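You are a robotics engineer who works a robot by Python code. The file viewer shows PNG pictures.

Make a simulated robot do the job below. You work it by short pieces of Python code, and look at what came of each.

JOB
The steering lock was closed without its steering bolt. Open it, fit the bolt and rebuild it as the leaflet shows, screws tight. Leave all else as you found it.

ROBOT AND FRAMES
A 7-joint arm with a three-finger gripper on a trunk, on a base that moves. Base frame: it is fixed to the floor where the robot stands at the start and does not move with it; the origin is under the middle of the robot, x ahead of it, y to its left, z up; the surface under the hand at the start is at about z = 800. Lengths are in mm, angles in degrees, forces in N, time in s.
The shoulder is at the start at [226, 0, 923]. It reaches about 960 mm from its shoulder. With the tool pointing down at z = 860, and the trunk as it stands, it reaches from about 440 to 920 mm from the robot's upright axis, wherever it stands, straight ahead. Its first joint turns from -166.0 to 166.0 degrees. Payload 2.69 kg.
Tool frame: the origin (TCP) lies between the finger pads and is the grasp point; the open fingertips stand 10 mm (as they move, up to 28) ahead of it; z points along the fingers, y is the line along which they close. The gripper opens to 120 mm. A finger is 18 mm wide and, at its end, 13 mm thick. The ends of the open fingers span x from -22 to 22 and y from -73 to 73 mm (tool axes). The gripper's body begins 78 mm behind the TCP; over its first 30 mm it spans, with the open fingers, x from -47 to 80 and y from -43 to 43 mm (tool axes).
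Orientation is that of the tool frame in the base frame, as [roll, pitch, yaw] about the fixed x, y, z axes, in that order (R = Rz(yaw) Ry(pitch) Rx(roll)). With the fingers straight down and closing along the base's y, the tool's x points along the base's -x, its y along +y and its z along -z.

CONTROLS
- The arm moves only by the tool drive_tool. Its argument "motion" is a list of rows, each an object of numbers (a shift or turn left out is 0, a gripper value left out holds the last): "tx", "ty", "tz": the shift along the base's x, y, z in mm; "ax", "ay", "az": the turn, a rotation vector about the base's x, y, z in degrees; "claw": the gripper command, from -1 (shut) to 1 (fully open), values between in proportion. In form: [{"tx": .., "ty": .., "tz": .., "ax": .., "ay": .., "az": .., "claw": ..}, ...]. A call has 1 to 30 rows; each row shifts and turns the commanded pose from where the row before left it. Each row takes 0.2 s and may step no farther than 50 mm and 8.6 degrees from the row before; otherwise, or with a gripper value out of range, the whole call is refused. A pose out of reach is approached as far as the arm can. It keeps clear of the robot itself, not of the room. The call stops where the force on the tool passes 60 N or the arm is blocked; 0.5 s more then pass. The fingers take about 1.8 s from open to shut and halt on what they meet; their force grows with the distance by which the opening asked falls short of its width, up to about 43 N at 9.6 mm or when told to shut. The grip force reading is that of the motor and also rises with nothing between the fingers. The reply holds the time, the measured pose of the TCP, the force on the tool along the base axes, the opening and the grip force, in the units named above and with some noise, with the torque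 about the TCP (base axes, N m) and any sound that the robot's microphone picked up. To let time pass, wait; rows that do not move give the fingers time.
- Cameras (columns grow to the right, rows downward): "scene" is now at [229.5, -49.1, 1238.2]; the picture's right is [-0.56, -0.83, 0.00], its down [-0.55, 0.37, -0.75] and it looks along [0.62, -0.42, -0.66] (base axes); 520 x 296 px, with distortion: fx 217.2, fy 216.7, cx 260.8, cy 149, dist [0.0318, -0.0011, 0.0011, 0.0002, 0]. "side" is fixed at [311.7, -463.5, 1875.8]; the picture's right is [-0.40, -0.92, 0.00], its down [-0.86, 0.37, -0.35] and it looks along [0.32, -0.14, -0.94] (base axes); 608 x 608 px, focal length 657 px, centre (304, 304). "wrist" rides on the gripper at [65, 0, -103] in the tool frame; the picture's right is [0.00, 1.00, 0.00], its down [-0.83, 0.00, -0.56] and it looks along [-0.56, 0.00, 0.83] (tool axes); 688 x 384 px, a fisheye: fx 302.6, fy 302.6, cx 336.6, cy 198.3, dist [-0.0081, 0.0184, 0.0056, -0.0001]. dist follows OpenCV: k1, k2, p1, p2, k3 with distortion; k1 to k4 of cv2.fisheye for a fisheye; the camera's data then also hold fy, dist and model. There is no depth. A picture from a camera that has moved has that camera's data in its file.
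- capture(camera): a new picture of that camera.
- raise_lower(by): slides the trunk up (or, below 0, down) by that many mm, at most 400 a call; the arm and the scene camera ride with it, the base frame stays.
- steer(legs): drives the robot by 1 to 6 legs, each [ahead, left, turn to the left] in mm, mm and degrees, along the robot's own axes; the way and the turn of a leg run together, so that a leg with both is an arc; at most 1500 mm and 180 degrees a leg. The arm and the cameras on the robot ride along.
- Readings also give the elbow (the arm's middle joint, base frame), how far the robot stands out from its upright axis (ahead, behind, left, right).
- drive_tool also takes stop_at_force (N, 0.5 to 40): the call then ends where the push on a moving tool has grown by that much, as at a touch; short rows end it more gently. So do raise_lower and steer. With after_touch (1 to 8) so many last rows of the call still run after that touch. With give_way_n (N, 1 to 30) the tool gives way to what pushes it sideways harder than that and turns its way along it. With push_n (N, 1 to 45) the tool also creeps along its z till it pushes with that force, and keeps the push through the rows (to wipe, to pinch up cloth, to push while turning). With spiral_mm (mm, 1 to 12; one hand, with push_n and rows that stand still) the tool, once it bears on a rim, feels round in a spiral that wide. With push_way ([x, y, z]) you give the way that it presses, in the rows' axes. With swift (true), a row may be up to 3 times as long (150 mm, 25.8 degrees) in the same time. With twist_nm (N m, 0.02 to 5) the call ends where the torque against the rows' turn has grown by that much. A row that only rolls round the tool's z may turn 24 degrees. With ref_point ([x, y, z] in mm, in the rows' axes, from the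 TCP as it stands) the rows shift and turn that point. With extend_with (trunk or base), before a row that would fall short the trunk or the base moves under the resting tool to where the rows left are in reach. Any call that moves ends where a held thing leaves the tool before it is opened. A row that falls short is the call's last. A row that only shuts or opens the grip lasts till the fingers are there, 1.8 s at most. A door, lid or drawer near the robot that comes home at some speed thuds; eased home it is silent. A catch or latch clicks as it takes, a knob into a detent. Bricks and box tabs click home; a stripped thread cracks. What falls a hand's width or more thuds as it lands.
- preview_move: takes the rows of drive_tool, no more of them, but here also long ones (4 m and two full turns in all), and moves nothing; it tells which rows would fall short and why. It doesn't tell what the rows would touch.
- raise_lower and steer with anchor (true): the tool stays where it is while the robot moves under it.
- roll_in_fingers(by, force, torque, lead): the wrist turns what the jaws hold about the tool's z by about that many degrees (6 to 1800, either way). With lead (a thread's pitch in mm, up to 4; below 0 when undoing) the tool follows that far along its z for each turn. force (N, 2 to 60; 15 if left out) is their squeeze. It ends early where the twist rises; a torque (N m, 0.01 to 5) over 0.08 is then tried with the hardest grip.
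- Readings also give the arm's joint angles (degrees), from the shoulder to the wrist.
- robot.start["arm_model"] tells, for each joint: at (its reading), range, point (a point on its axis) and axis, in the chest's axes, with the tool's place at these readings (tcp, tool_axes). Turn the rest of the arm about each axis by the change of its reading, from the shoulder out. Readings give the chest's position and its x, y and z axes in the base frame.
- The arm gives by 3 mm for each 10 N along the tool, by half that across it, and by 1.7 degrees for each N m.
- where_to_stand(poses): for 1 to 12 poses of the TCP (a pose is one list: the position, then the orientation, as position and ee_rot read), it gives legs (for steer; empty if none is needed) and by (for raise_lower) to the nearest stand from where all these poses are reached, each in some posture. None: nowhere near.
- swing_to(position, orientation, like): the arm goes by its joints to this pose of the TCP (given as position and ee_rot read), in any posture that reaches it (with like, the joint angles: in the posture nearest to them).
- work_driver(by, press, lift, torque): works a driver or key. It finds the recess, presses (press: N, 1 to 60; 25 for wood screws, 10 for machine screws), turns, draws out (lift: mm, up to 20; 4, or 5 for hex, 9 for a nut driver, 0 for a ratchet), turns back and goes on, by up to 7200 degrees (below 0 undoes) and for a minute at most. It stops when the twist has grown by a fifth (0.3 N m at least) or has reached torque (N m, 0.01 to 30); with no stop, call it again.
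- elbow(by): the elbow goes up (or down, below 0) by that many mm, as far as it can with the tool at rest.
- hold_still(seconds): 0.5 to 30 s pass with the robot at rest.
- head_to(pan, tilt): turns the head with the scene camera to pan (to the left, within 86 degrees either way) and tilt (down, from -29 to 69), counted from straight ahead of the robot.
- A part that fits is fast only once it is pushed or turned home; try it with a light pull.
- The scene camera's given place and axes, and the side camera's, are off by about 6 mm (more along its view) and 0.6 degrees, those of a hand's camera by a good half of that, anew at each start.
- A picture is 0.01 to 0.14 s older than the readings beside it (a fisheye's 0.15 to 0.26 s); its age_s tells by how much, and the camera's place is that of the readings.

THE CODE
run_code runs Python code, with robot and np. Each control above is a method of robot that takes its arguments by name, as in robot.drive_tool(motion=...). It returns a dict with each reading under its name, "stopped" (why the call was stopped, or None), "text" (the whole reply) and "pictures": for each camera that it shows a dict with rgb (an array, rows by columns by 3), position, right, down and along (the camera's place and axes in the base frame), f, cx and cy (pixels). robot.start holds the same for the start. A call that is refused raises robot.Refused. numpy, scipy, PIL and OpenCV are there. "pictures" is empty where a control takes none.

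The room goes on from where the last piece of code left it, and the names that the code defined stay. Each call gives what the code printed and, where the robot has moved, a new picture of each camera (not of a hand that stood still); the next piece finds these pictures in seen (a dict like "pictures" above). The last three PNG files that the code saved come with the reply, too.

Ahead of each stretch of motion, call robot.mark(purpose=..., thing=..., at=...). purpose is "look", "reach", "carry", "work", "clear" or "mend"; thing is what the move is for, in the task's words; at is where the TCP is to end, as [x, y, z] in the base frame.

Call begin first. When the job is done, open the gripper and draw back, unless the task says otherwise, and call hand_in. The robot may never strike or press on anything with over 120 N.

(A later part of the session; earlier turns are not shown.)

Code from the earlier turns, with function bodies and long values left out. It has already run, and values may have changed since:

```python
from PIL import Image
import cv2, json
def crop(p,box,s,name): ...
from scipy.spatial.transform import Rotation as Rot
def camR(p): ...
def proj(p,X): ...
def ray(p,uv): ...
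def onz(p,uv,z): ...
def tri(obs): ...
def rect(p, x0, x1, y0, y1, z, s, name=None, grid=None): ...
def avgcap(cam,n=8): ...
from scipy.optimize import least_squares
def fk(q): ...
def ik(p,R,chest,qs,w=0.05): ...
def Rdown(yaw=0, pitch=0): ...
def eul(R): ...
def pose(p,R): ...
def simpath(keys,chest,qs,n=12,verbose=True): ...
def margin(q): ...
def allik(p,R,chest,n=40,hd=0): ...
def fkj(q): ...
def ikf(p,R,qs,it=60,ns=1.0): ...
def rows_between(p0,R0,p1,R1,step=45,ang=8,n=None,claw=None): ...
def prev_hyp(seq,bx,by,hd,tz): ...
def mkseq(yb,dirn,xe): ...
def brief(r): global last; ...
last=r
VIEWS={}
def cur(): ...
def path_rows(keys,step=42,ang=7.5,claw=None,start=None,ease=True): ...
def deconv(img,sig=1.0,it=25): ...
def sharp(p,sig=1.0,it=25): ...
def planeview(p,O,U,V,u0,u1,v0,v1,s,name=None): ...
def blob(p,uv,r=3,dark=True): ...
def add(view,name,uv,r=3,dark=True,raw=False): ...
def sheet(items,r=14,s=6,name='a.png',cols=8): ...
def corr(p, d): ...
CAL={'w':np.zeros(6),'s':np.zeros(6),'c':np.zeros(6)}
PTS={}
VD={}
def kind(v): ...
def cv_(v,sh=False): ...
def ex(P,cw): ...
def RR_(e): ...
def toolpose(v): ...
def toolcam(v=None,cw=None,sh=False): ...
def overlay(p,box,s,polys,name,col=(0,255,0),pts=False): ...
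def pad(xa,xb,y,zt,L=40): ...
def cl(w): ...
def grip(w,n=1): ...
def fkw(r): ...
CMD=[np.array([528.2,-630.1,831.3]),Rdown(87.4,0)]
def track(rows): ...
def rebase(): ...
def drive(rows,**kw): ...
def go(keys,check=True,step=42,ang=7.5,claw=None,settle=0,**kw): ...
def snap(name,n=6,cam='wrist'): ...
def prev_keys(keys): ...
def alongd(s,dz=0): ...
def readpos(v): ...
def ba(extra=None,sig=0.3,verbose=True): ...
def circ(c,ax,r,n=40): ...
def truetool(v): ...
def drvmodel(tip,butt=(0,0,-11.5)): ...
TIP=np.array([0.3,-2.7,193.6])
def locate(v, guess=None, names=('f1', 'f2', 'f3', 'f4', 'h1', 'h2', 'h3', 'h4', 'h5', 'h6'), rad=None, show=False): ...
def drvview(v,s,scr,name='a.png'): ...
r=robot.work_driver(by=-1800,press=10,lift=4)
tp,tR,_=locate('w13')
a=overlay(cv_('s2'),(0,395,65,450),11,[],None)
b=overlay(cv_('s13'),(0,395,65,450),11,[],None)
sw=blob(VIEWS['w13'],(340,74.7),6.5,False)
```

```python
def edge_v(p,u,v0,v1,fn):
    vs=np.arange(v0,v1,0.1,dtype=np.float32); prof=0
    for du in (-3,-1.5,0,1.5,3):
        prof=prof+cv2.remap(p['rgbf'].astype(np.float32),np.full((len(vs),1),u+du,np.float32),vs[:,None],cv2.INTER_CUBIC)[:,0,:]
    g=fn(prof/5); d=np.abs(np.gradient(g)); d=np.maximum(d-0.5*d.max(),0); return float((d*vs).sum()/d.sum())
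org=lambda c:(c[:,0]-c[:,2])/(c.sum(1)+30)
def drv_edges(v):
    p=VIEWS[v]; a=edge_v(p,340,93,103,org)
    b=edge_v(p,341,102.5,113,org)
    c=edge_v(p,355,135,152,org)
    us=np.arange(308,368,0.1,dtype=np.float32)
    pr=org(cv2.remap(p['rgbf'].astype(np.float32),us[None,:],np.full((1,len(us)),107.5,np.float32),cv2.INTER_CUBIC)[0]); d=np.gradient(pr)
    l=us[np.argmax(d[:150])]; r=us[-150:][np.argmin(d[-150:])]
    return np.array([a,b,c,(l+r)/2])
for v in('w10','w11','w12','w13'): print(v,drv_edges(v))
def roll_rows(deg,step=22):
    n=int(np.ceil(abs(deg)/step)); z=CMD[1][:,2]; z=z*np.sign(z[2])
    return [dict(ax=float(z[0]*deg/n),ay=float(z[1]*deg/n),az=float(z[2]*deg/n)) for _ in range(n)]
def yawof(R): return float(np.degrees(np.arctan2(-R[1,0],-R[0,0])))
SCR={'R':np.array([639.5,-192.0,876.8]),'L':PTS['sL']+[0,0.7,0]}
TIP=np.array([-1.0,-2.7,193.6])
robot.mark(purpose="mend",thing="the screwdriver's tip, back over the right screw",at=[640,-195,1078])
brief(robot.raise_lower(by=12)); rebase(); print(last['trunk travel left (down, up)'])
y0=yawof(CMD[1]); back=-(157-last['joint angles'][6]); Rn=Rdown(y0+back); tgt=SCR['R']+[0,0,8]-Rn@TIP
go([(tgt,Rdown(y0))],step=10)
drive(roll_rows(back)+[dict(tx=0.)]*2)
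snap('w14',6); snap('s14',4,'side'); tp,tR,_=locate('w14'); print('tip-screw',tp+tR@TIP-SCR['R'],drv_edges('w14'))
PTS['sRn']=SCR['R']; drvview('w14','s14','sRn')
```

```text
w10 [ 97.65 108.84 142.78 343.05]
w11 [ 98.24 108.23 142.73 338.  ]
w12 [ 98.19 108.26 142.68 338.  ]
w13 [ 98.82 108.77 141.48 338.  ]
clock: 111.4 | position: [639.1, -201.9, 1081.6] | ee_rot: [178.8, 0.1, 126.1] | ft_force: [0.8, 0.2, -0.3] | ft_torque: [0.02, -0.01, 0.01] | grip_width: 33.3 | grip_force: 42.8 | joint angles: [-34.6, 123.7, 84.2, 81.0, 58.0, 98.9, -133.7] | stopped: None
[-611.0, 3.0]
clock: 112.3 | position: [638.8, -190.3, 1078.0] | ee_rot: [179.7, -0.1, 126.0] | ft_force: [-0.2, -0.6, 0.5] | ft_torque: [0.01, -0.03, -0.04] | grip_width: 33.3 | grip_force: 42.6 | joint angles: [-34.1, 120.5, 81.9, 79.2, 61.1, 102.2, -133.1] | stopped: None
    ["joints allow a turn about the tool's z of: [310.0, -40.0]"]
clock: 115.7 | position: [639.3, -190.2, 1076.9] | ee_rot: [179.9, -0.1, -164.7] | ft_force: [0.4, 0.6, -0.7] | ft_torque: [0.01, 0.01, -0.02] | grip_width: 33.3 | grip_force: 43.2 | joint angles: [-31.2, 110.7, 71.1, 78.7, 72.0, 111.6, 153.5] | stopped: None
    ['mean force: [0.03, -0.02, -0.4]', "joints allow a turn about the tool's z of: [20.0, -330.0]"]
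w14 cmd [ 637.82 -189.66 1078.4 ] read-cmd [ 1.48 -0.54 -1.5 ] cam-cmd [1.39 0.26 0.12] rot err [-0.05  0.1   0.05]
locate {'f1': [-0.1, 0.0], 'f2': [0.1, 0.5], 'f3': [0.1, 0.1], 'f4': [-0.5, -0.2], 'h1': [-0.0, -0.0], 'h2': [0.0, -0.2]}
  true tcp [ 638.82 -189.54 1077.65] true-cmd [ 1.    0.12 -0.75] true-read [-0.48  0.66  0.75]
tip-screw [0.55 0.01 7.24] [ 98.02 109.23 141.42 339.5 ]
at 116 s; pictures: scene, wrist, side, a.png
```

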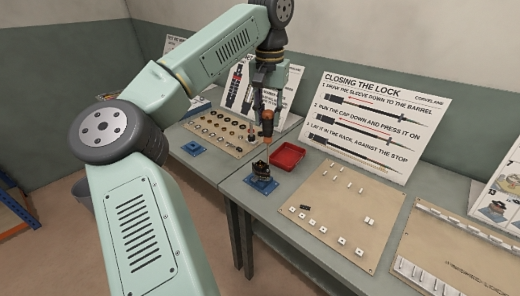

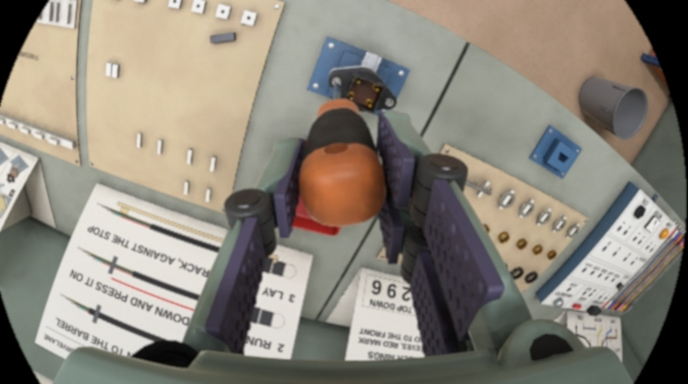

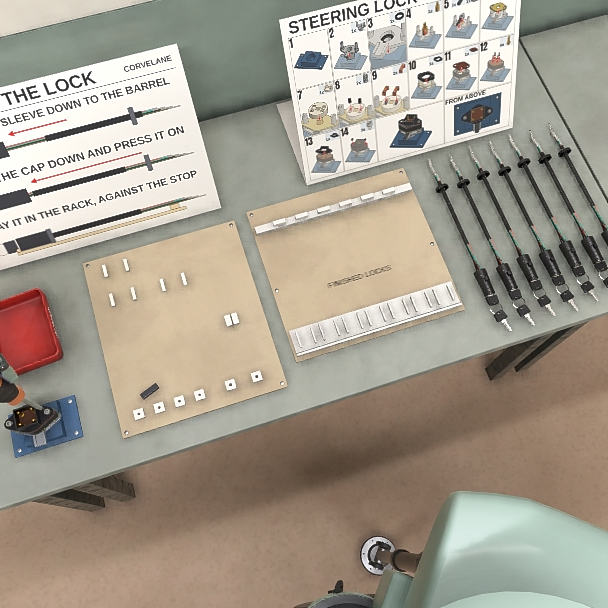

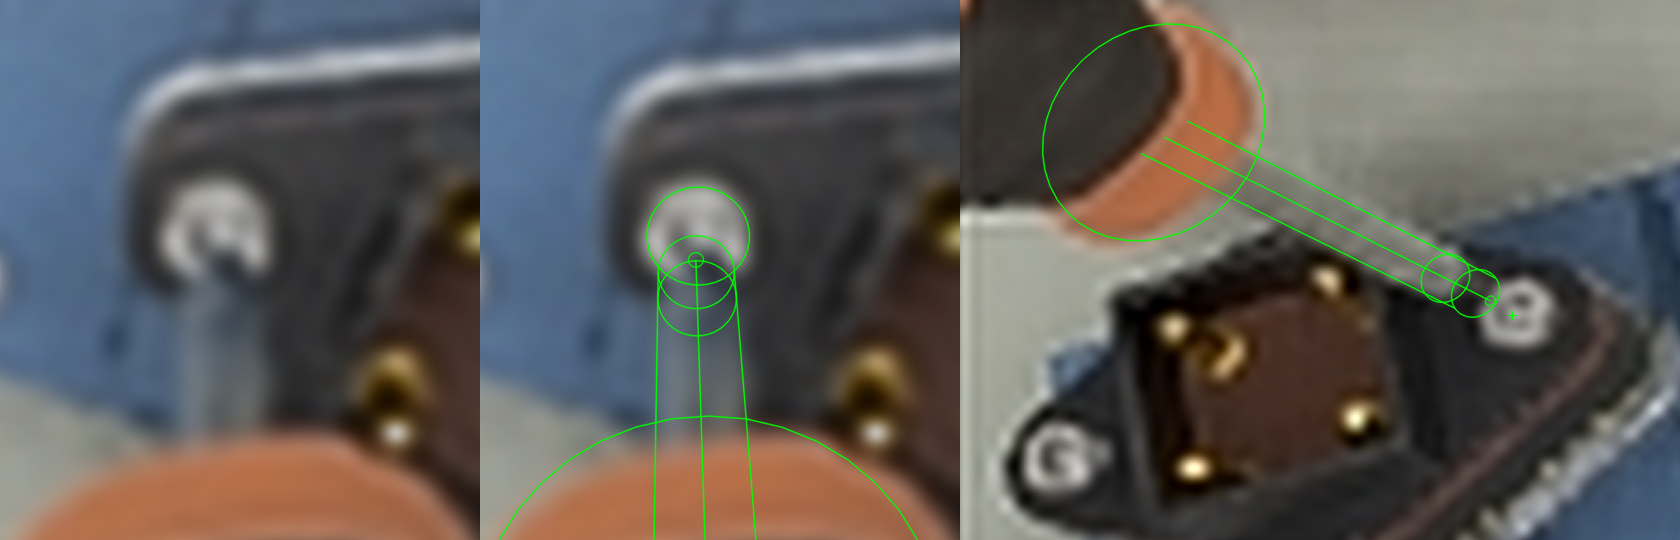

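```python
robot.mark(purpose="work",thing="the right screw: undo it",at=[638,-190,1067])
drive([dict(tx=-0.5,tz=-3.)]+[dict(tz=-2.)]*6,stop_at_force=5)
snap('w15',4); tp,tR,_=locate('w15'); print('tip-screw',tp+tR@TIP-SCR['R'])
snap('s15',4,'side'); drvview('w15','s15','sRn')
```

```text
clock: 117.6 | position: [639.5, -190.1, 1069.1] | ee_rot: [179.9, -0.2, -164.6] | ft_force: [0.1, -0.2, 0.7] | ft_torque: [-0.02, 0.06, -0.02] | grip_width: 33.3 | grip_force: 42.3 | joint angles: [-31.6, 109.9, 71.4, 80.0, 72.4, 110.9, 153.0] | stopped: stopped in row 7: the force on the tool changed by as much as was asked; the commanded pose now lies on the row's line, as far along as the tool got
    ["joints allow a turn about the tool's z of: [20.0, -330.0]", "stopped in row 7: the force on the tool changed by as much as was asked; the commanded pose now lies on the row's line, as far along as the tool got"]
w15 cmd [ 639.5 -190.1 1069.1] read-cmd [0. 0. 0.] cam-cmd [-1.24  0.61 -0.45] rot err [-0.09 -0.04  0.14]
locate {'f1': [-0.1, -0.1], 'f2': [0.0, 0.2], 'f3': [0.0, 0.0], 'h1': [0.1, -0.1], 'h2': [-0.1, -0.0]}
  true tcp [ 638.57 -189.65 1068.95] true-cmd [-0.93  0.45 -0.15] true-read [-0.93  0.45 -0.15]
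tip-screw [ 0.11 -0.08 -1.46]
at 118 s; pictures: scene, wrist, side, a.png
```

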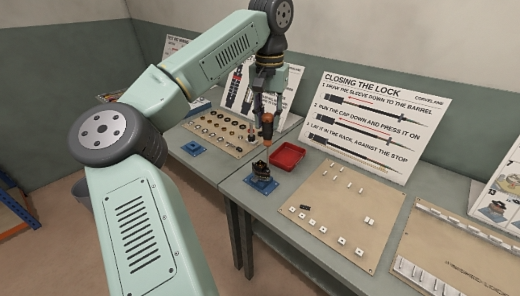

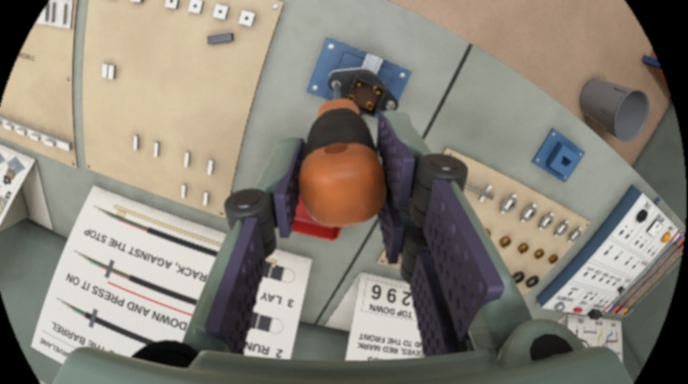

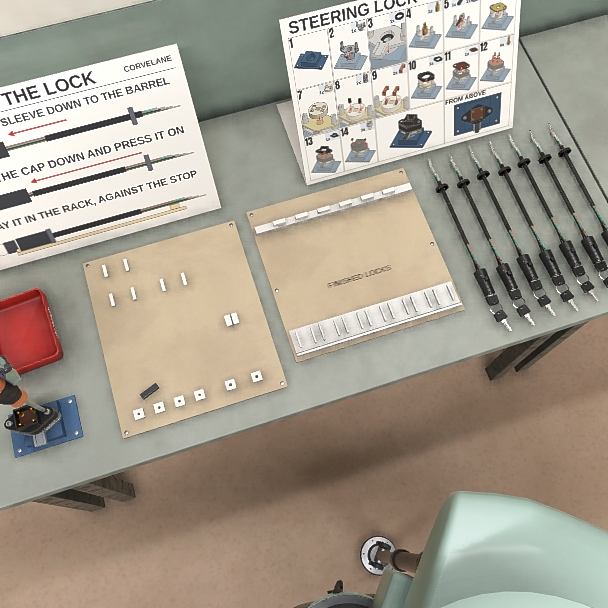

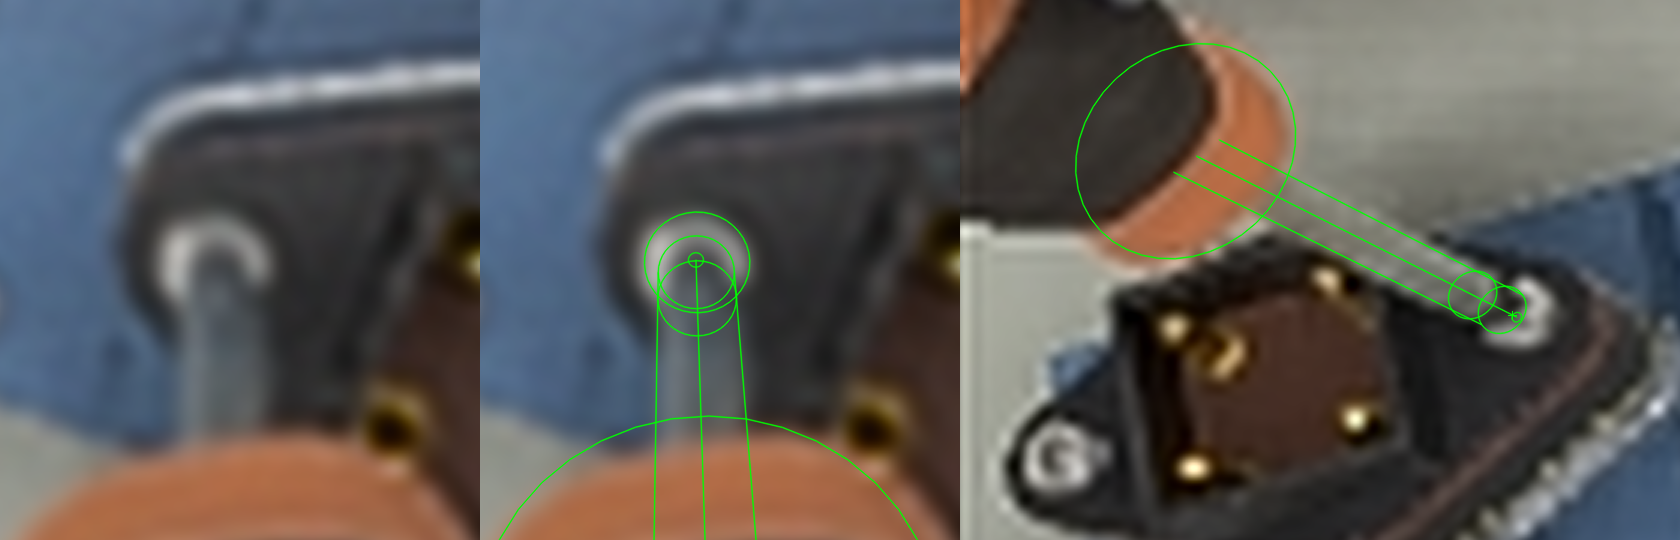

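```python
def drive(rows,**kw):
    p0,R0=CMD[0].copy(),CMD[1].copy()
    r=brief(robot.drive_tool(motion=rows,**kw))
    if 'ref_point' in kw:
        rp=np.array(kw['ref_point']); track(rows); CMD[0]=CMD[0]+rp-CMD[1]@R0.T@rp
    else: track(rows)
    if r.get('stopped') or any(k in kw for k in ('push_n','give_way_n','spiral_mm')):
        p,R=cur(); d=CMD[0]-p0
        vertical=np.linalg.norm(d[:2])<0.25*abs(d[2]) or 'push_n' in kw
        rotated=Rot.from_matrix(CMD[1]@R0.T).magnitude()>0.02
        if 'give_way_n' in kw or 'spiral_mm' in kw or (r.get('stopped') and rotated) or not vertical: rebase()
        else: CMD[0][2]=p[2]
    return r
CMD[0][:2]=[637.3,-189.7]; CMD[1]=Rn.copy()
rows=[dict(tx=0.)]*2+roll_rows(300,20)+[dict(tx=0.)]*2
try:
    drive(rows,push_n=10,ref_point=[float(a) for a in CMD[1]@TIP])
    snap('w16',4); tp,tR,_=locate('w16'); print('tip-screw',tp+tR@TIP-SCR['R'])
    snap('s16',4,'side'); drvview('w16','s16','sRn')
except robot.Refused as e: print(e)
```

```text
clock: 121.6 | position: [640.5, -190.1, 1068.5] | ee_rot: [-179.8, 0.1, 135.2] | ft_force: [-1.2, -1.0, 8.6] | ft_torque: [-0.16, 0.26, -0.01] | grip_width: 33.3 | grip_force: 43.1 | joint angles: [-34.3, 125.0, 89.1, 79.6, 55.3, 96.8, -139.8] | stopped: None
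    ['mean force: [-1.59, -1.11, 8.65]', "joints allow a turn about the tool's z of: [320.0, -30.0]"]
w16 cmd [ 640.16 -189.41 1068.5 ] read-cmd [ 0.34 -0.69  0.  ] cam-cmd [ 0.83 -1.39 -1.91] rot err [-0.14  0.21  0.01]
locate {'f1': [-0.1, -0.0], 'f2': [-0.0, 0.2], 'f3': [-0.8, 0.1], 'f4': [0.1, -0.1], 'h1': [0.2, -0.1], 'h2': [0.1, -0.1], 'h3': [0.0, -0.1], 'h4': [-0.0, 0.2], 'h5': [-0.1, 0.0], 'h6': [-0.1, -0.1]}
  true tcp [ 640.62 -190.88 1067.41] true-cmd [ 0.45 -1.46 -1.09] true-read [ 0.12 -0.78 -1.09]
tip-screw [-0.81 -2.06 -2.97]
at 122 s; pictures: scene, wrist, side, a.png
```

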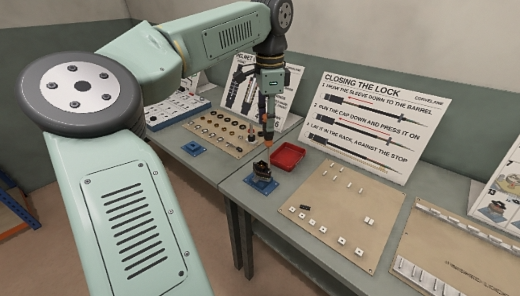

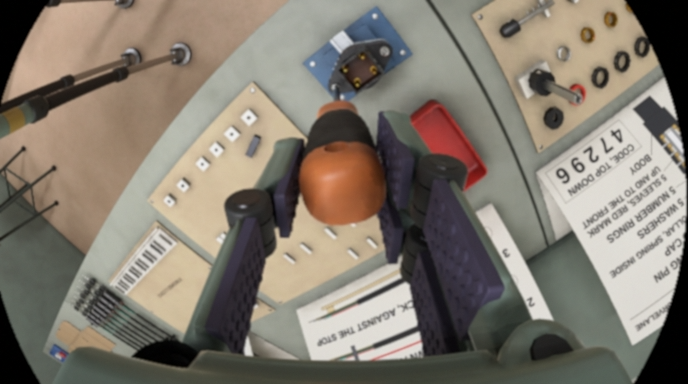

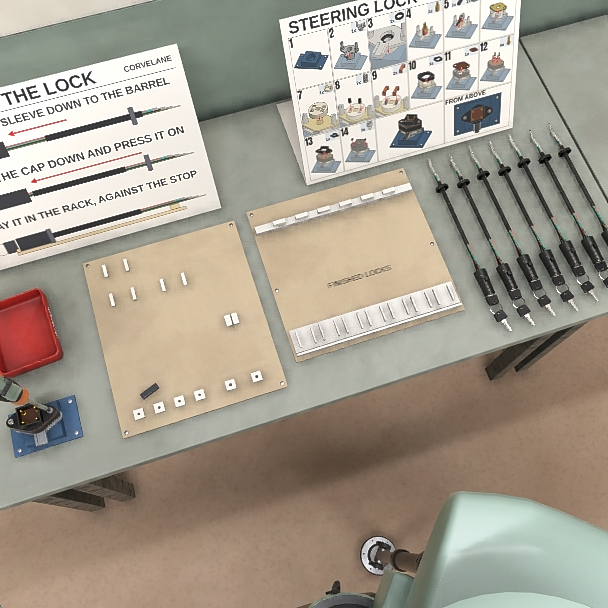

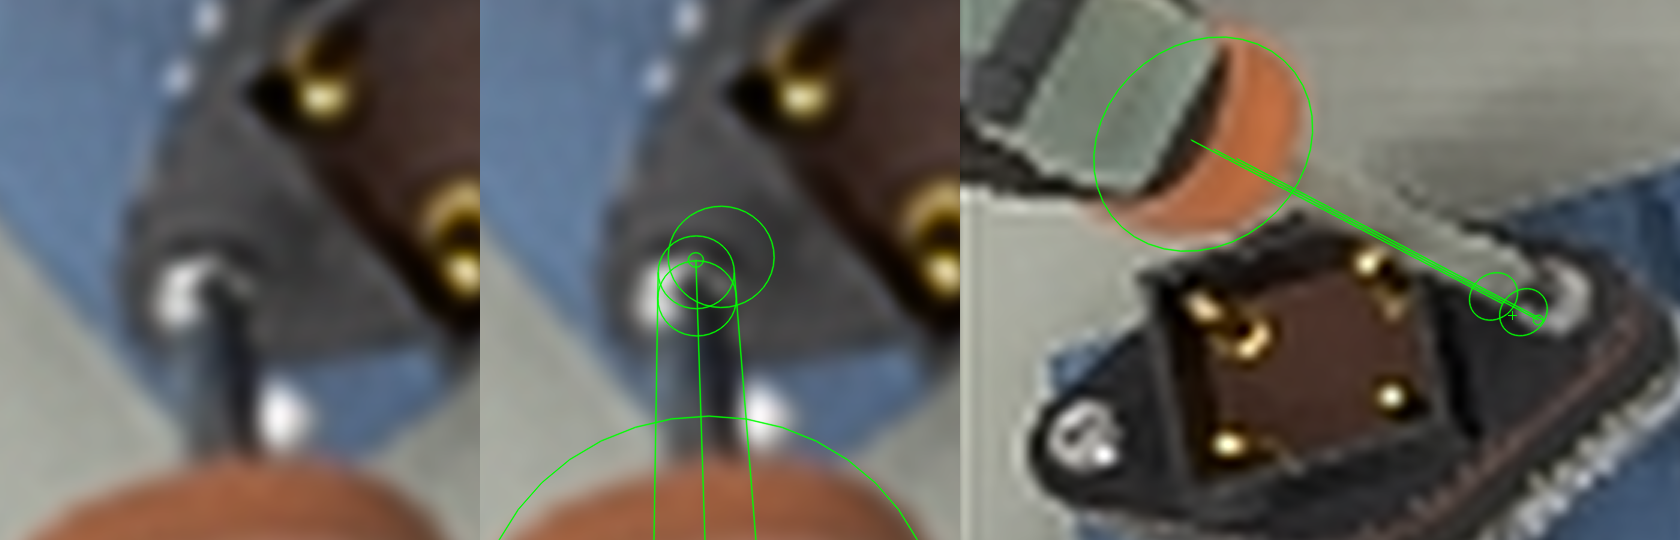

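```python
drive([dict(tz=3.),dict(tz=4.),dict(tz=4.)]+roll_rows(-290)+[dict(tx=0.)]*2)
snap('w17',8); tp,tR,_=locate('w17'); print('tip-screw',tp+tR@TIP-SCR['R'],drv_edges('w17'),drv_edges('w16'))
snap('s17',6,'side'); drvview('w17','s17','sRn')
```

```text
clock: 125.8 | position: [641.1, -189.0, 1074.2] | ee_rot: [179.9, -0.2, -154.4] | ft_force: [0.0, -0.9, -0.3] | ft_torque: [-0.01, 0.02, -0.03] | grip_width: 33.3 | grip_force: 42.8 | joint angles: [-30.6, 109.6, 70.4, 78.5, 73.4, 112.3, 143.2] | stopped: None
    ['mean force: [-0.51, 0.17, -0.36]', "joints allow a turn about the tool's z of: [30.0, -320.0]"]
w17 cmd [ 640.16 -189.41 1079.5 ] read-cmd [ 0.94  0.41 -5.3 ] cam-cmd [ 0.79  1.19 -5.51] rot err [-0.13  0.1   0.18]
locate {'f1': [-0.1, -0.2], 'f2': [-0.1, 0.1], 'f3': [0.2, -0.0], 'f4': [0.2, 0.1]}
  true tcp [ 640.98 -188.2  1074.25] true-cmd [ 0.82  1.21 -5.25] true-read [-0.12  0.8   0.05]
tip-screw [3.23 1.45 3.85] [ 99.2  110.25 140.05 342.05] [100.33 109.86 140.09 338.  ]
at 126 s; pictures: scene, wrist, side, a.png
```

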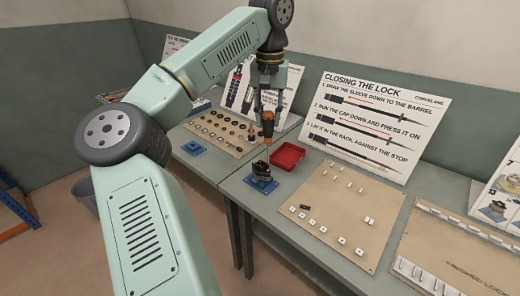

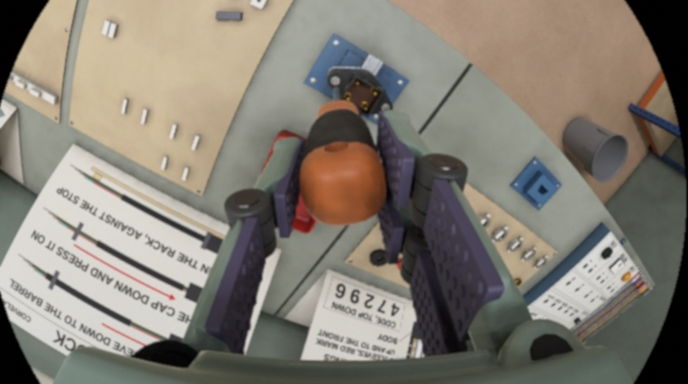

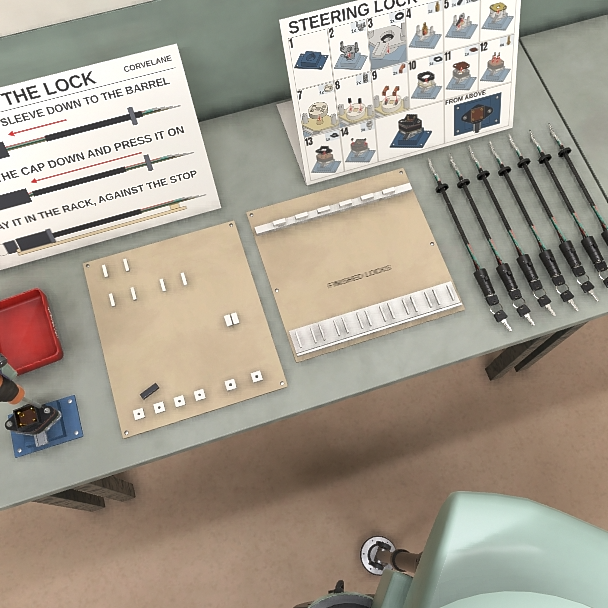

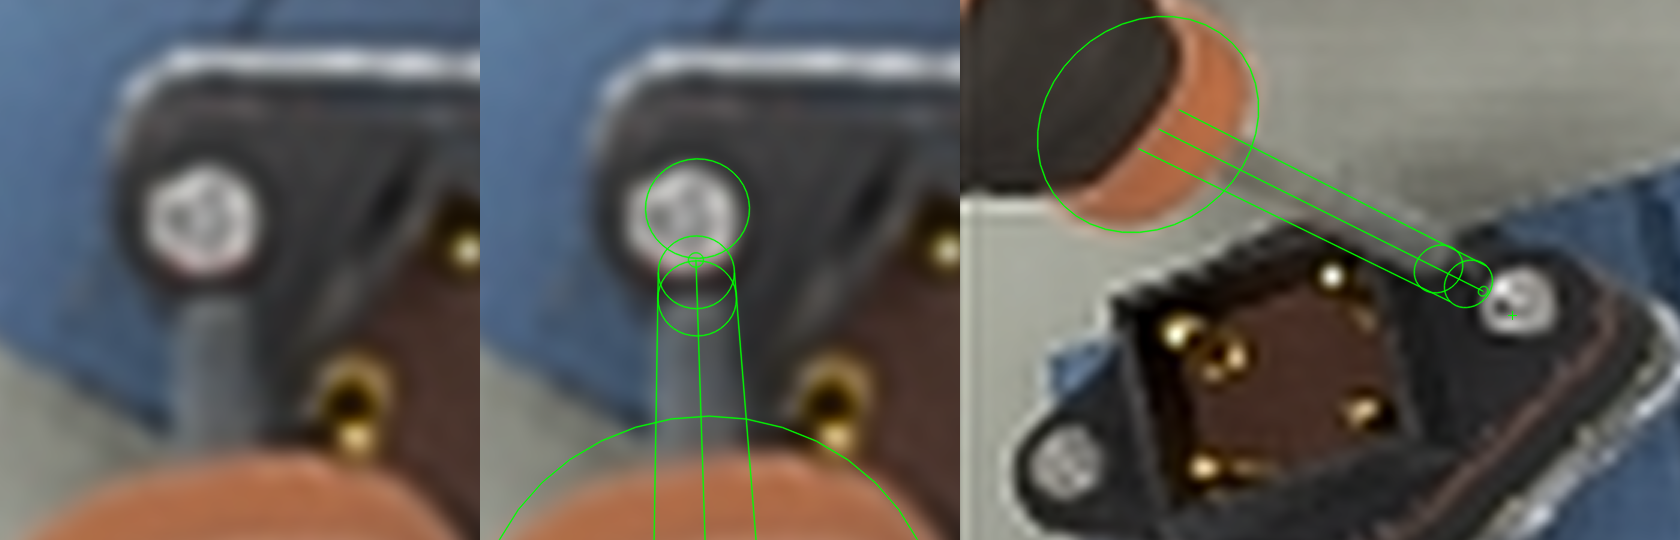

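```python
def fit_head(v,guess,zc,rmm=4.2,excl=(50,130)):
    p=cv_(v); g=VIEWS[v]['rgbf'].mean(2).astype(np.float32)
    c=proj(p,np.array([guess[0],guess[1],zc])); R0=rmm*302.6/np.linalg.norm(np.array([guess[0],guess[1],zc])-p['position'])*1.04
    # coarse: disc-minus-ring score
    angs=np.radians([a for a in range(0,360,10) if not(excl[0]<a<excl[1])]); dirs=np.stack([np.cos(angs),np.sin(angs)],1)
    def samp(P): return cv2.remap(g,P[...,0].astype(np.float32),P[...,1].astype(np.float32),cv2.INTER_CUBIC)
    ds=np.arange(-4,4.01,0.1); DX,DY=np.meshgrid(ds,ds); C=np.stack([DX.ravel(),DY.ravel()],1)+c
    inn=samp(C[:,None,:]+dirs*(R0-0.9)); out=samp(C[:,None,:]+dirs*(R0+1.1))
    sc=np.clip(np.log((inn+5)/(out+5)),-0.3,0.7).mean(1); k=np.argmax(sc); best=C[sc>sc[k]-0.01].mean(0)
    return best,onz(p,best,zc),sc[k]
def tip_now(v):
    e=drv_edges(v); return np.array([0.3+(e[2]-142.7)*1.25,TIP[1],TIP[2]])
def quiet(f,*a,**k):
    import io,contextlib
    with contextlib.redirect_stdout(io.StringIO()): return f(*a,**k)
TIP=np.array([-3.0,-3.1,193.6])
for v in ('w11','w13','w14','w17'):
    print(v,fit_head(v,SCR['R'],876.5), tip_now(v))
hb,hx,_=fit_head('w17',SCR['R'],877); print(tri([(cv_('w17'),hb),(cv_('s17'),blob(VIEWS['s17'],(46.5,410.2),4,False))]))
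def tile(v,hb=None):
    im=overlay(toolcam(v,sh=True),(320,64,354,100),7,drvmodel(TIP)[:2],None)
    if hb is not None: cv2.circle(im,(int((hb[0]-320)*7),int((hb[1]-64)*7)),32,(255,0,0),1)
    cv2.putText(im,v,(2,14),0,0.5,(255,255,0),1); return im
NS=[0]; STK=[]
def stroke(key,deg=270,push=4,bias=1.0,lift=9,back=None,ztouch=None):
    # the last wrist view shows the screw with the tip above it
    global TIP
    v=LASTV[0]; TIP=tip_now(v); tp,tR=truetool(v)
    hb,hx,sc=fit_head(v,SCR[key],SCR[key][2]); t0=tile(v,hb)
    if sc<0.25 or np.linalg.norm(hx[:2]-SCR[key][:2])>3.5: print('head doubtful',sc,hx); Image.fromarray(t0).save('d.png'); return None
    SCR[key][:2]=hx[:2]
    tip=tp+tR@TIP; e=SCR[key]-tip; dz=(ZT[key]+2.0)-tip[2]
    n=2 if abs(dz)<9 else 3
    rows=[dict(tx=float(e[0]),ty=float(e[1]),tz=float(dz/n*0.5))]+[dict(tz=float(dz*(1-0.5/n)/n))]*n
    quiet(drive,rows)
    inw=(SCR['L']-SCR['R'])*[1,1,0]; inw=inw/np.linalg.norm(inw)*(1 if key=='R' else -1)
    rr=roll_rows(deg,19); 
    rows=[dict(tx=0.)]*3+[dict(tx=float(inw[0]*bias),ty=float(inw[1]*bias))]+rr+[dict(tx=0.)]*2
    r=quiet(drive,rows,push_n=push,ref_point=[float(a) for a in CMD[1]@TIP])
    NS[0]+=1; v1=f'k{NS[0]}a'; quiet(snap,v1,3); tp1,tR1,_=quiet(locate,v1); tip1=tp1+tR1@tip_now(v1); t1=tile(v1)
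    ZT[key]=tip1[2]
    mf=[l for l in r['text'].split('\n') if l.startswith('mean force')]
    print(key,NS[0],'aim',e[:2],'head',hx[:2],'sc',round(sc,2),'tip end',tip1,'readz',r['position'][2],mf,'T',r['ft_torque'],'TIPx',round(TIP[0],1),r.get('stopped'),[l for l in r['text'].split('\n') if 'sound' in l or 'hear' in l])
    CMD[0][2]-=0.3*push
    r=quiet(drive,[dict(tz=lift*0.3+0.3*push),dict(tz=lift*0.4),dict(tz=lift*0.3)]+roll_rows(-deg if back is None else back,23)+[dict(tx=0.)]*2)
    v2=f'k{NS[0]}b'; quiet(snap,v2,5); quiet(locate,v2); LASTV[0]=v2; STK.append((key,tip1[2]))
    return np.vstack([t0,t1])
LASTV=['w17']; SCR['R'][2]=877; ZT={'R':875.8}; CMD[0][2]=1074.8
ts=[stroke('R')]
Image.fromarray(np.hstack(ts+[np.vstack([tile(LASTV[0])]*2)])).save('a.png'); print(last['joint angles'])
```

```text
w11 (array([338.49,  78.31]), array([ 639.72, -192.74,  876.5 ]), np.float32(0.47740757)) [  0.34  -3.1  193.6 ]
w13 (array([340.23,  74.53]), array([ 640.13, -191.73,  876.5 ]), np.float32(0.5688474)) [ -1.22  -3.1  193.6 ]
w14 (array([335.98,  81.29]), array([ 639.25, -192.23,  876.5 ]), np.float32(0.5817276)) [ -1.3  -3.1 193.6]
w17 (array([334.87,  80.21]), array([ 640.85, -192.66,  876.5 ]), np.float32(0.656884)) [ -3.01  -3.1  193.6 ]
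(array([ 640.68, -193.07,  879.05]), [array([-0.4,  0.2]), array([-0.1,  0.2])])
R 1 aim [-3.98 -2.64] head [ 640.74 -192.69] sc 0.66 tip end [ 640.52 -192.4   874.95] readz 1069.1 ['mean force: [-0.81, -0.82, 3.46]'] T [-0.1, 0.11, 0.06] TIPx -3.0 None []
[-30.5, 111.1, 71.8, 77.3, 72.0, 111.5, 144.3]
at 135 s; pictures: scene, wrist, side, a.png
```

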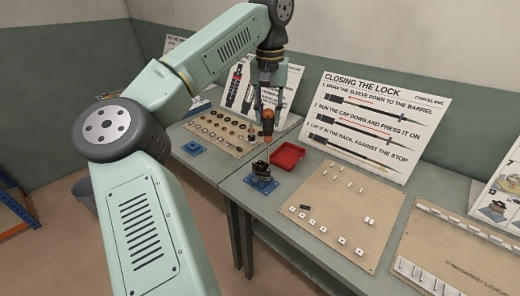

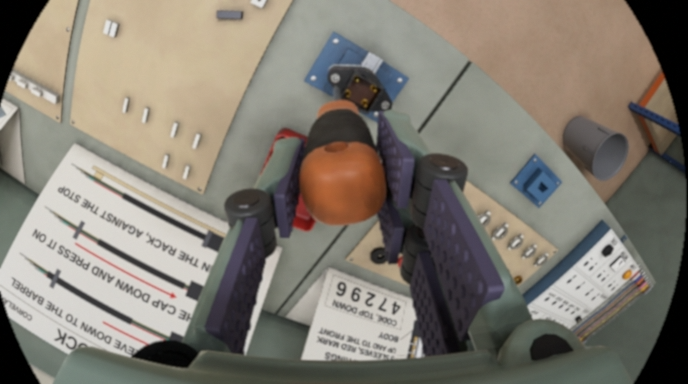

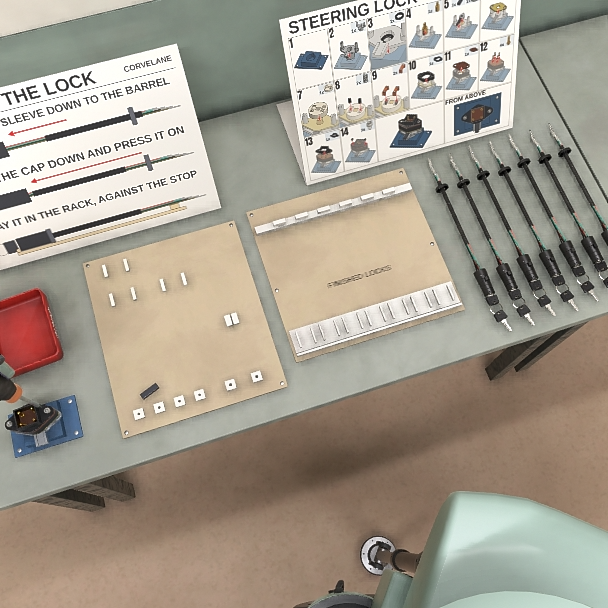

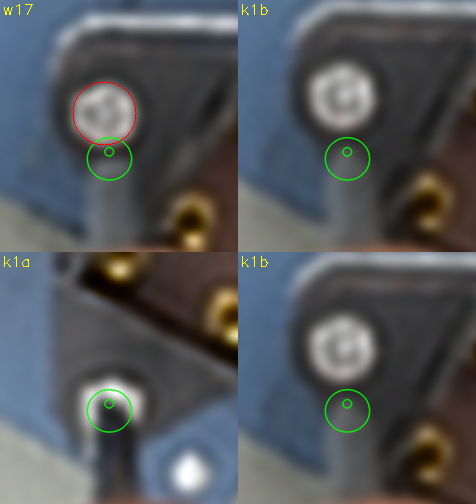

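```python
def strokes(key,n,**kw):
    ts=[]
    for i in range(n):
        t=stroke(key,**kw)
        if t is None: break
        ts.append(t)
    Image.fromarray(np.hstack(ts+[np.vstack([tile(LASTV[0])]*2)])).save('a.png'); print(last['joint angles'])
    snap('sx',6,'side'); a=overlay(cv_('s2'),(0,395,65,450),10,[],None); b=overlay(cv_('sx'),(0,395,65,450),10,[],None)
    Image.fromarray(np.hstack([a,b])).save('b.png')
strokes('R',3)
```

```text
R 2 aim [-5.48 -3.53] head [ 640.89 -192.9 ] sc 0.63 tip end [ 640.06 -192.56  876.4 ] readz 1070.2 ['mean force: [-0.75, -0.12, 3.43]'] T [-0.05, 0.15, -0.03] TIPx -3.0 None []
R 3 aim [-5.96 -2.96] head [ 640.97 -192.7 ] sc 0.58 tip end [ 640.5  -192.85  876.26] readz 1069.9 ['mean force: [-0.2, -0.07, 3.03]'] T [0.01, -0.01, 0.01] TIPx -2.9 None []
R 4 aim [-4.21 -3.28] head [ 640.64 -192.62] sc 0.66 tip end [ 640.9  -192.78  876.84] readz 1071.7 ['mean force: [-0.27, 0.5, 3.23]'] T [0.05, 0.06, 0.01] TIPx -2.9 None []
[-30.5, 110.8, 71.6, 77.5, 72.3, 111.6, 144.2]
at 162 s; pictures: scene, wrist, side, a.png, b.png
```

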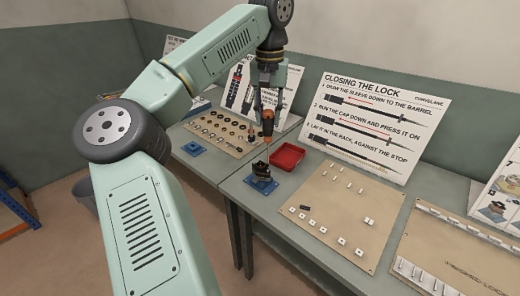

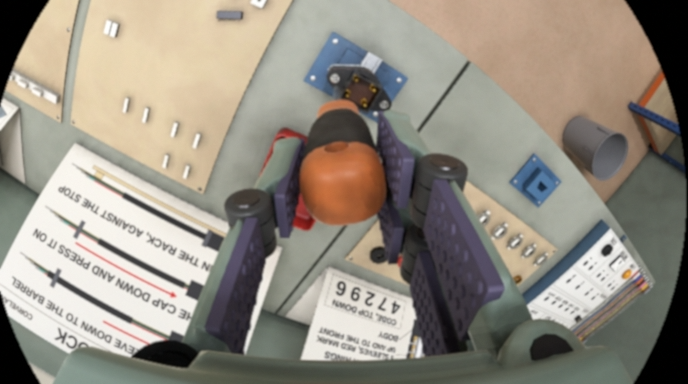

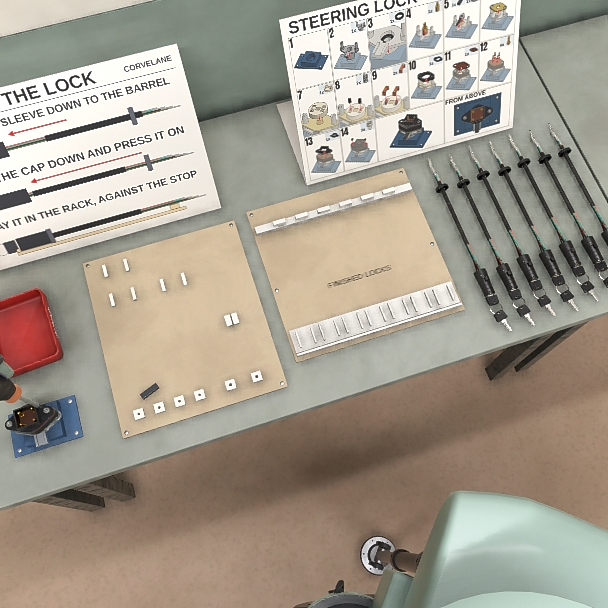

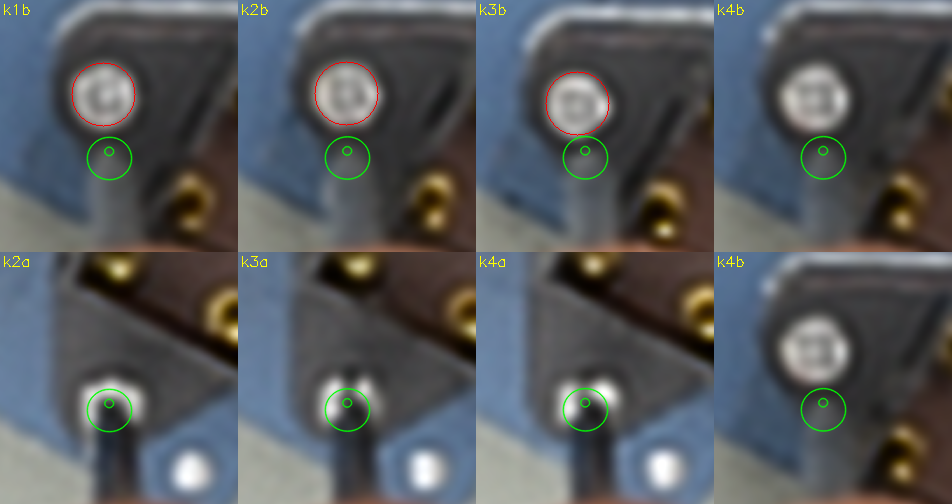

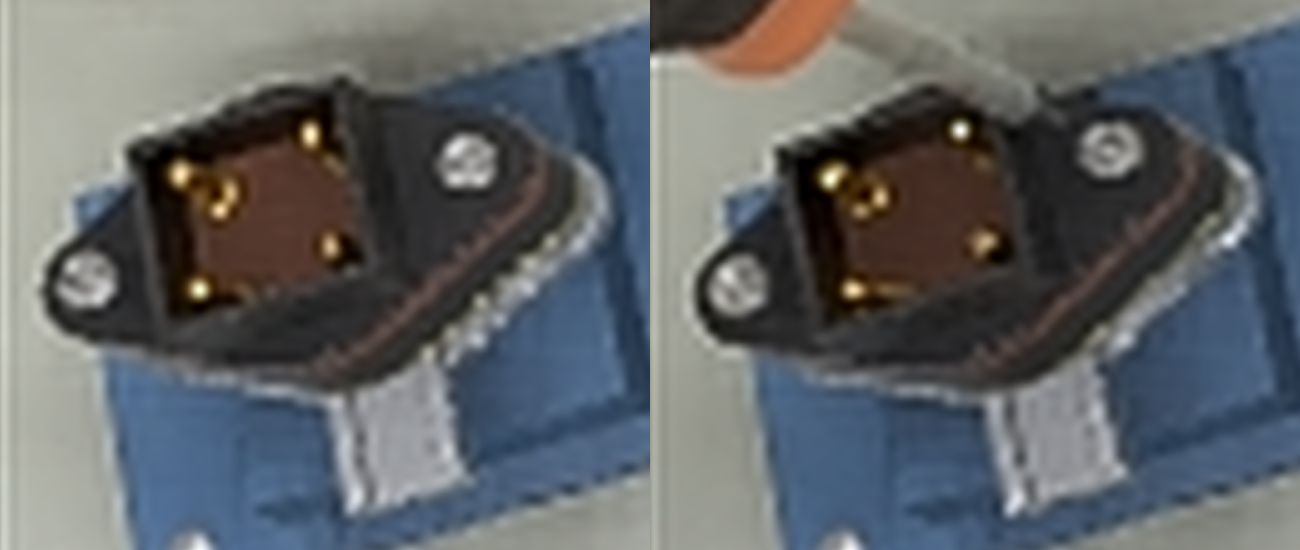

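```python
def headsep(v):
    out=[]
    g=VIEWS[v]['rgbf'].mean(2).astype(np.float32); angs=np.radians(np.arange(0,360,10)); dirs=np.stack([np.cos(angs),np.sin(angs)],1)
    for c in ((46.2,410.6),(8.5,423)):
        ds=np.arange(-3,3.01,0.05); DX,DY=np.meshgrid(ds,ds); C=np.stack([DX.ravel(),DY.ravel()],1)+c
        s=lambda P: cv2.remap(g,P[...,0].astype(np.float32),P[...,1].astype(np.float32),cv2.INTER_CUBIC)
        sc=np.clip(np.log((s(C[:,None,:]+dirs*2.1)+25)/(s(C[:,None,:]+dirs*3.6)+25)),-.3,.8).mean(1); out.append(C[sc>sc.max()-0.015].mean(0))
    return out,np.linalg.norm(out[0]-out[1])
for v in('s2','s13','s14','s17','sx'): print(v,headsep(v))
SCR['R'][2]=879
strokes('R',3); print(headsep('sx'))
```

```text
s2 ([array([ 46.65, 411.12]), array([  8.71, 423.1 ])], np.float64(39.78645966931832))
s13 ([array([ 46.42, 411.18]), array([  8.19, 423.3 ])], np.float64(40.10734187348052))
s14 ([array([ 46.44, 411.17]), array([  8.2 , 423.29])], np.float64(40.11925862823166))
s17 ([array([ 46.5 , 410.34]), array([  9.  , 423.56])], np.float64(39.76503416916044))
sx ([array([ 46.06, 409.94]), array([  8.92, 423.54])], np.float64(39.559171550937826))
R 5 aim [-5.19 -3.7 ] head [ 640.88 -192.61] sc 0.62 tip end [ 641.09 -192.68  876.55] readz 1070.7 ['mean force: [-0.51, -0.31, 2.73]'] T [-0.01, 0.12, 0.03] TIPx -2.8 None []
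R 6 aim [-5.95 -3.29] head [ 640.9  -192.74] sc 0.59 tip end [ 641.11 -193.43  876.82] readz 1070.2 ['mean force: [-0.43, 0.22, 3.36]'] T [0.06, 0.05, -0.01] TIPx -3.0 None []
R 7 aim [-5.28 -2.97] head [ 641.12 -193.04] sc 0.66 tip end [ 641.19 -193.24  876.6 ] readz 1070.6 ['mean force: [-0.97, 0.2, 3.11]'] T [0.01, 0.11, 0.03] TIPx -3.1 None []
[-30.7, 111.1, 72.0, 77.4, 71.9, 111.2, 144.2]
([array([ 46.06, 409.79]), array([  9.03, 423.57])], np.float64(39.51051934592661))
at 189 s; pictures: scene, wrist, side, a.png, b.png
```

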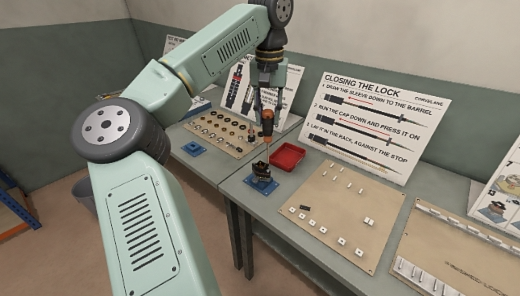

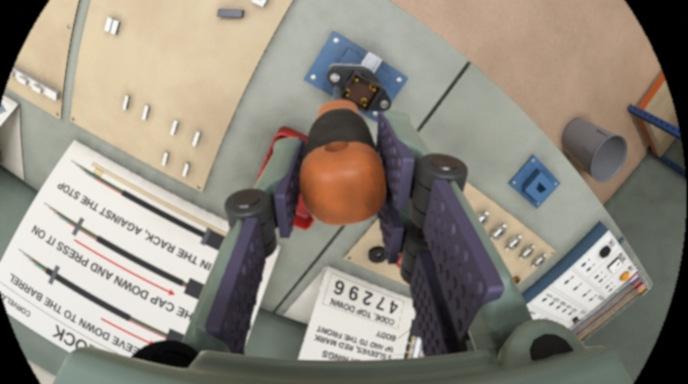

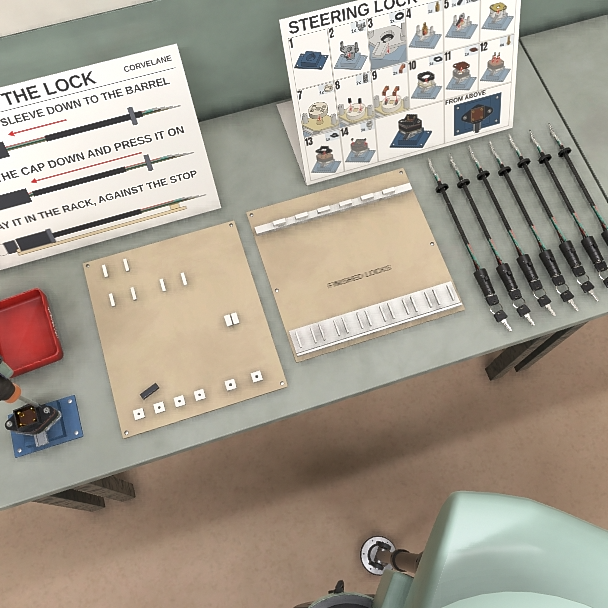

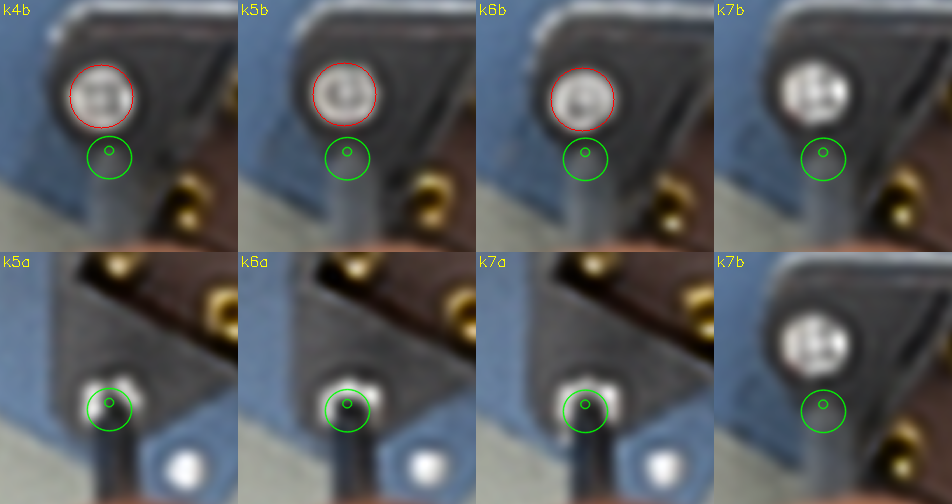

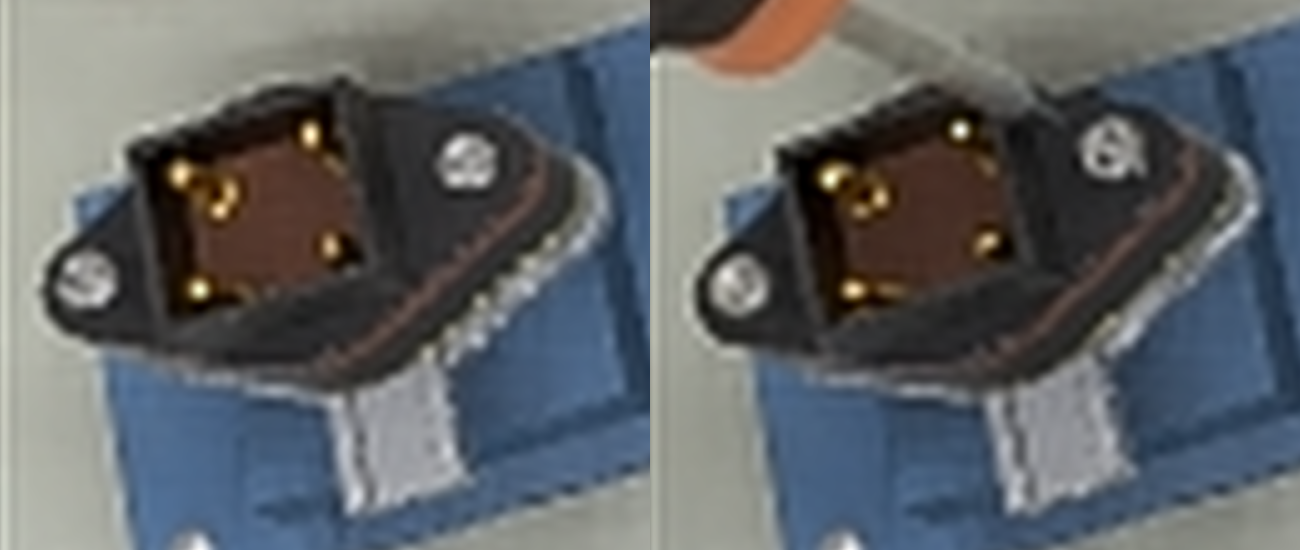

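```python
SCR['L']=np.array([644.0,-134.6,875.0]); ZT['L']=872.5
TIP=tip_now(LASTV[0]); tp,tR=truetool(LASTV[0]); tip=tp+tR@TIP; d=SCR['L']+[3,1.5,9]-tip; print(tip,d)
robot.mark(purpose="work",thing="the left screw: undo it",at=[float(a) for a in CMD[0]+d-[0,0,11]])
p=CMD[0].copy()
go([(p+[0,3,15],CMD[1]),(p+d*[.5,.5,0]+[0,0,19],CMD[1]),(p+d*[1,1,0]+[0,-2,14],CMD[1]),(p+d,CMD[1])],step=16,settle=2)
snap('w20',8); locate('w20'); LASTV[0]='w20'; snap('s20',6,'side')
hb,hx,sc=fit_head('w20',SCR['L'],875); print(hb,hx,sc); hbR,hxR,sc=fit_head('w20',SCR['R'],879); print(hbR,hxR,sc)
print(tri([(cv_('w20'),hbR),(cv_('k7b'),fit_head('k7b',SCR['R'],879)[0])]))
crop(sharp(VIEWS['w20']),(260,25,370,125),9,'a.png')
```

```text
[ 647.05 -188.41  886.8 ] [-0.05 55.31 -2.8 ]
clock: 190.6 | position: [641.8, -133.8, 1076.9] | ee_rot: [-180.0, -0.2, -154.7] | ft_force: [-0.4, -0.2, -1.5] | ft_torque: [-0.01, -0.01, 0.0] | grip_width: 32.7 | grip_force: 42.6 | joint angles: [-30.8, 110.4, 73.6, 69.8, 75.2, 111.9, 153.4] | stopped: None
    ['mean force: [0.34, -0.26, -1.29]', "joints allow a turn about the tool's z of: [20.0, -330.0]"]
w20 cmd [ 643.22 -132.34 1076.8 ] read-cmd [-1.42 -1.46  0.1 ] cam-cmd [-0.9  -0.49  0.52] rot err [-0.18  0.14 -0.12]
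locate {'f1': [-0.2, -0.0], 'f2': [0.0, -0.2], 'f3': [0.2, 0.4]}
  true tcp [ 641.56 -133.12 1077.04] true-cmd [-1.66 -0.78  0.23] true-read [-0.24  0.68  0.14]
[335.96  83.28] [ 644.33 -135.19  875.  ] 0.63763815
[282.97  57.89] [ 641.19 -193.01  879.  ] 0.6184762
(array([ 640.88, -192.85,  880.39]), [array([ 0. , -0.1]), array([-0.,  0.])])
at 191 s; pictures: scene, wrist, side, a.png
```

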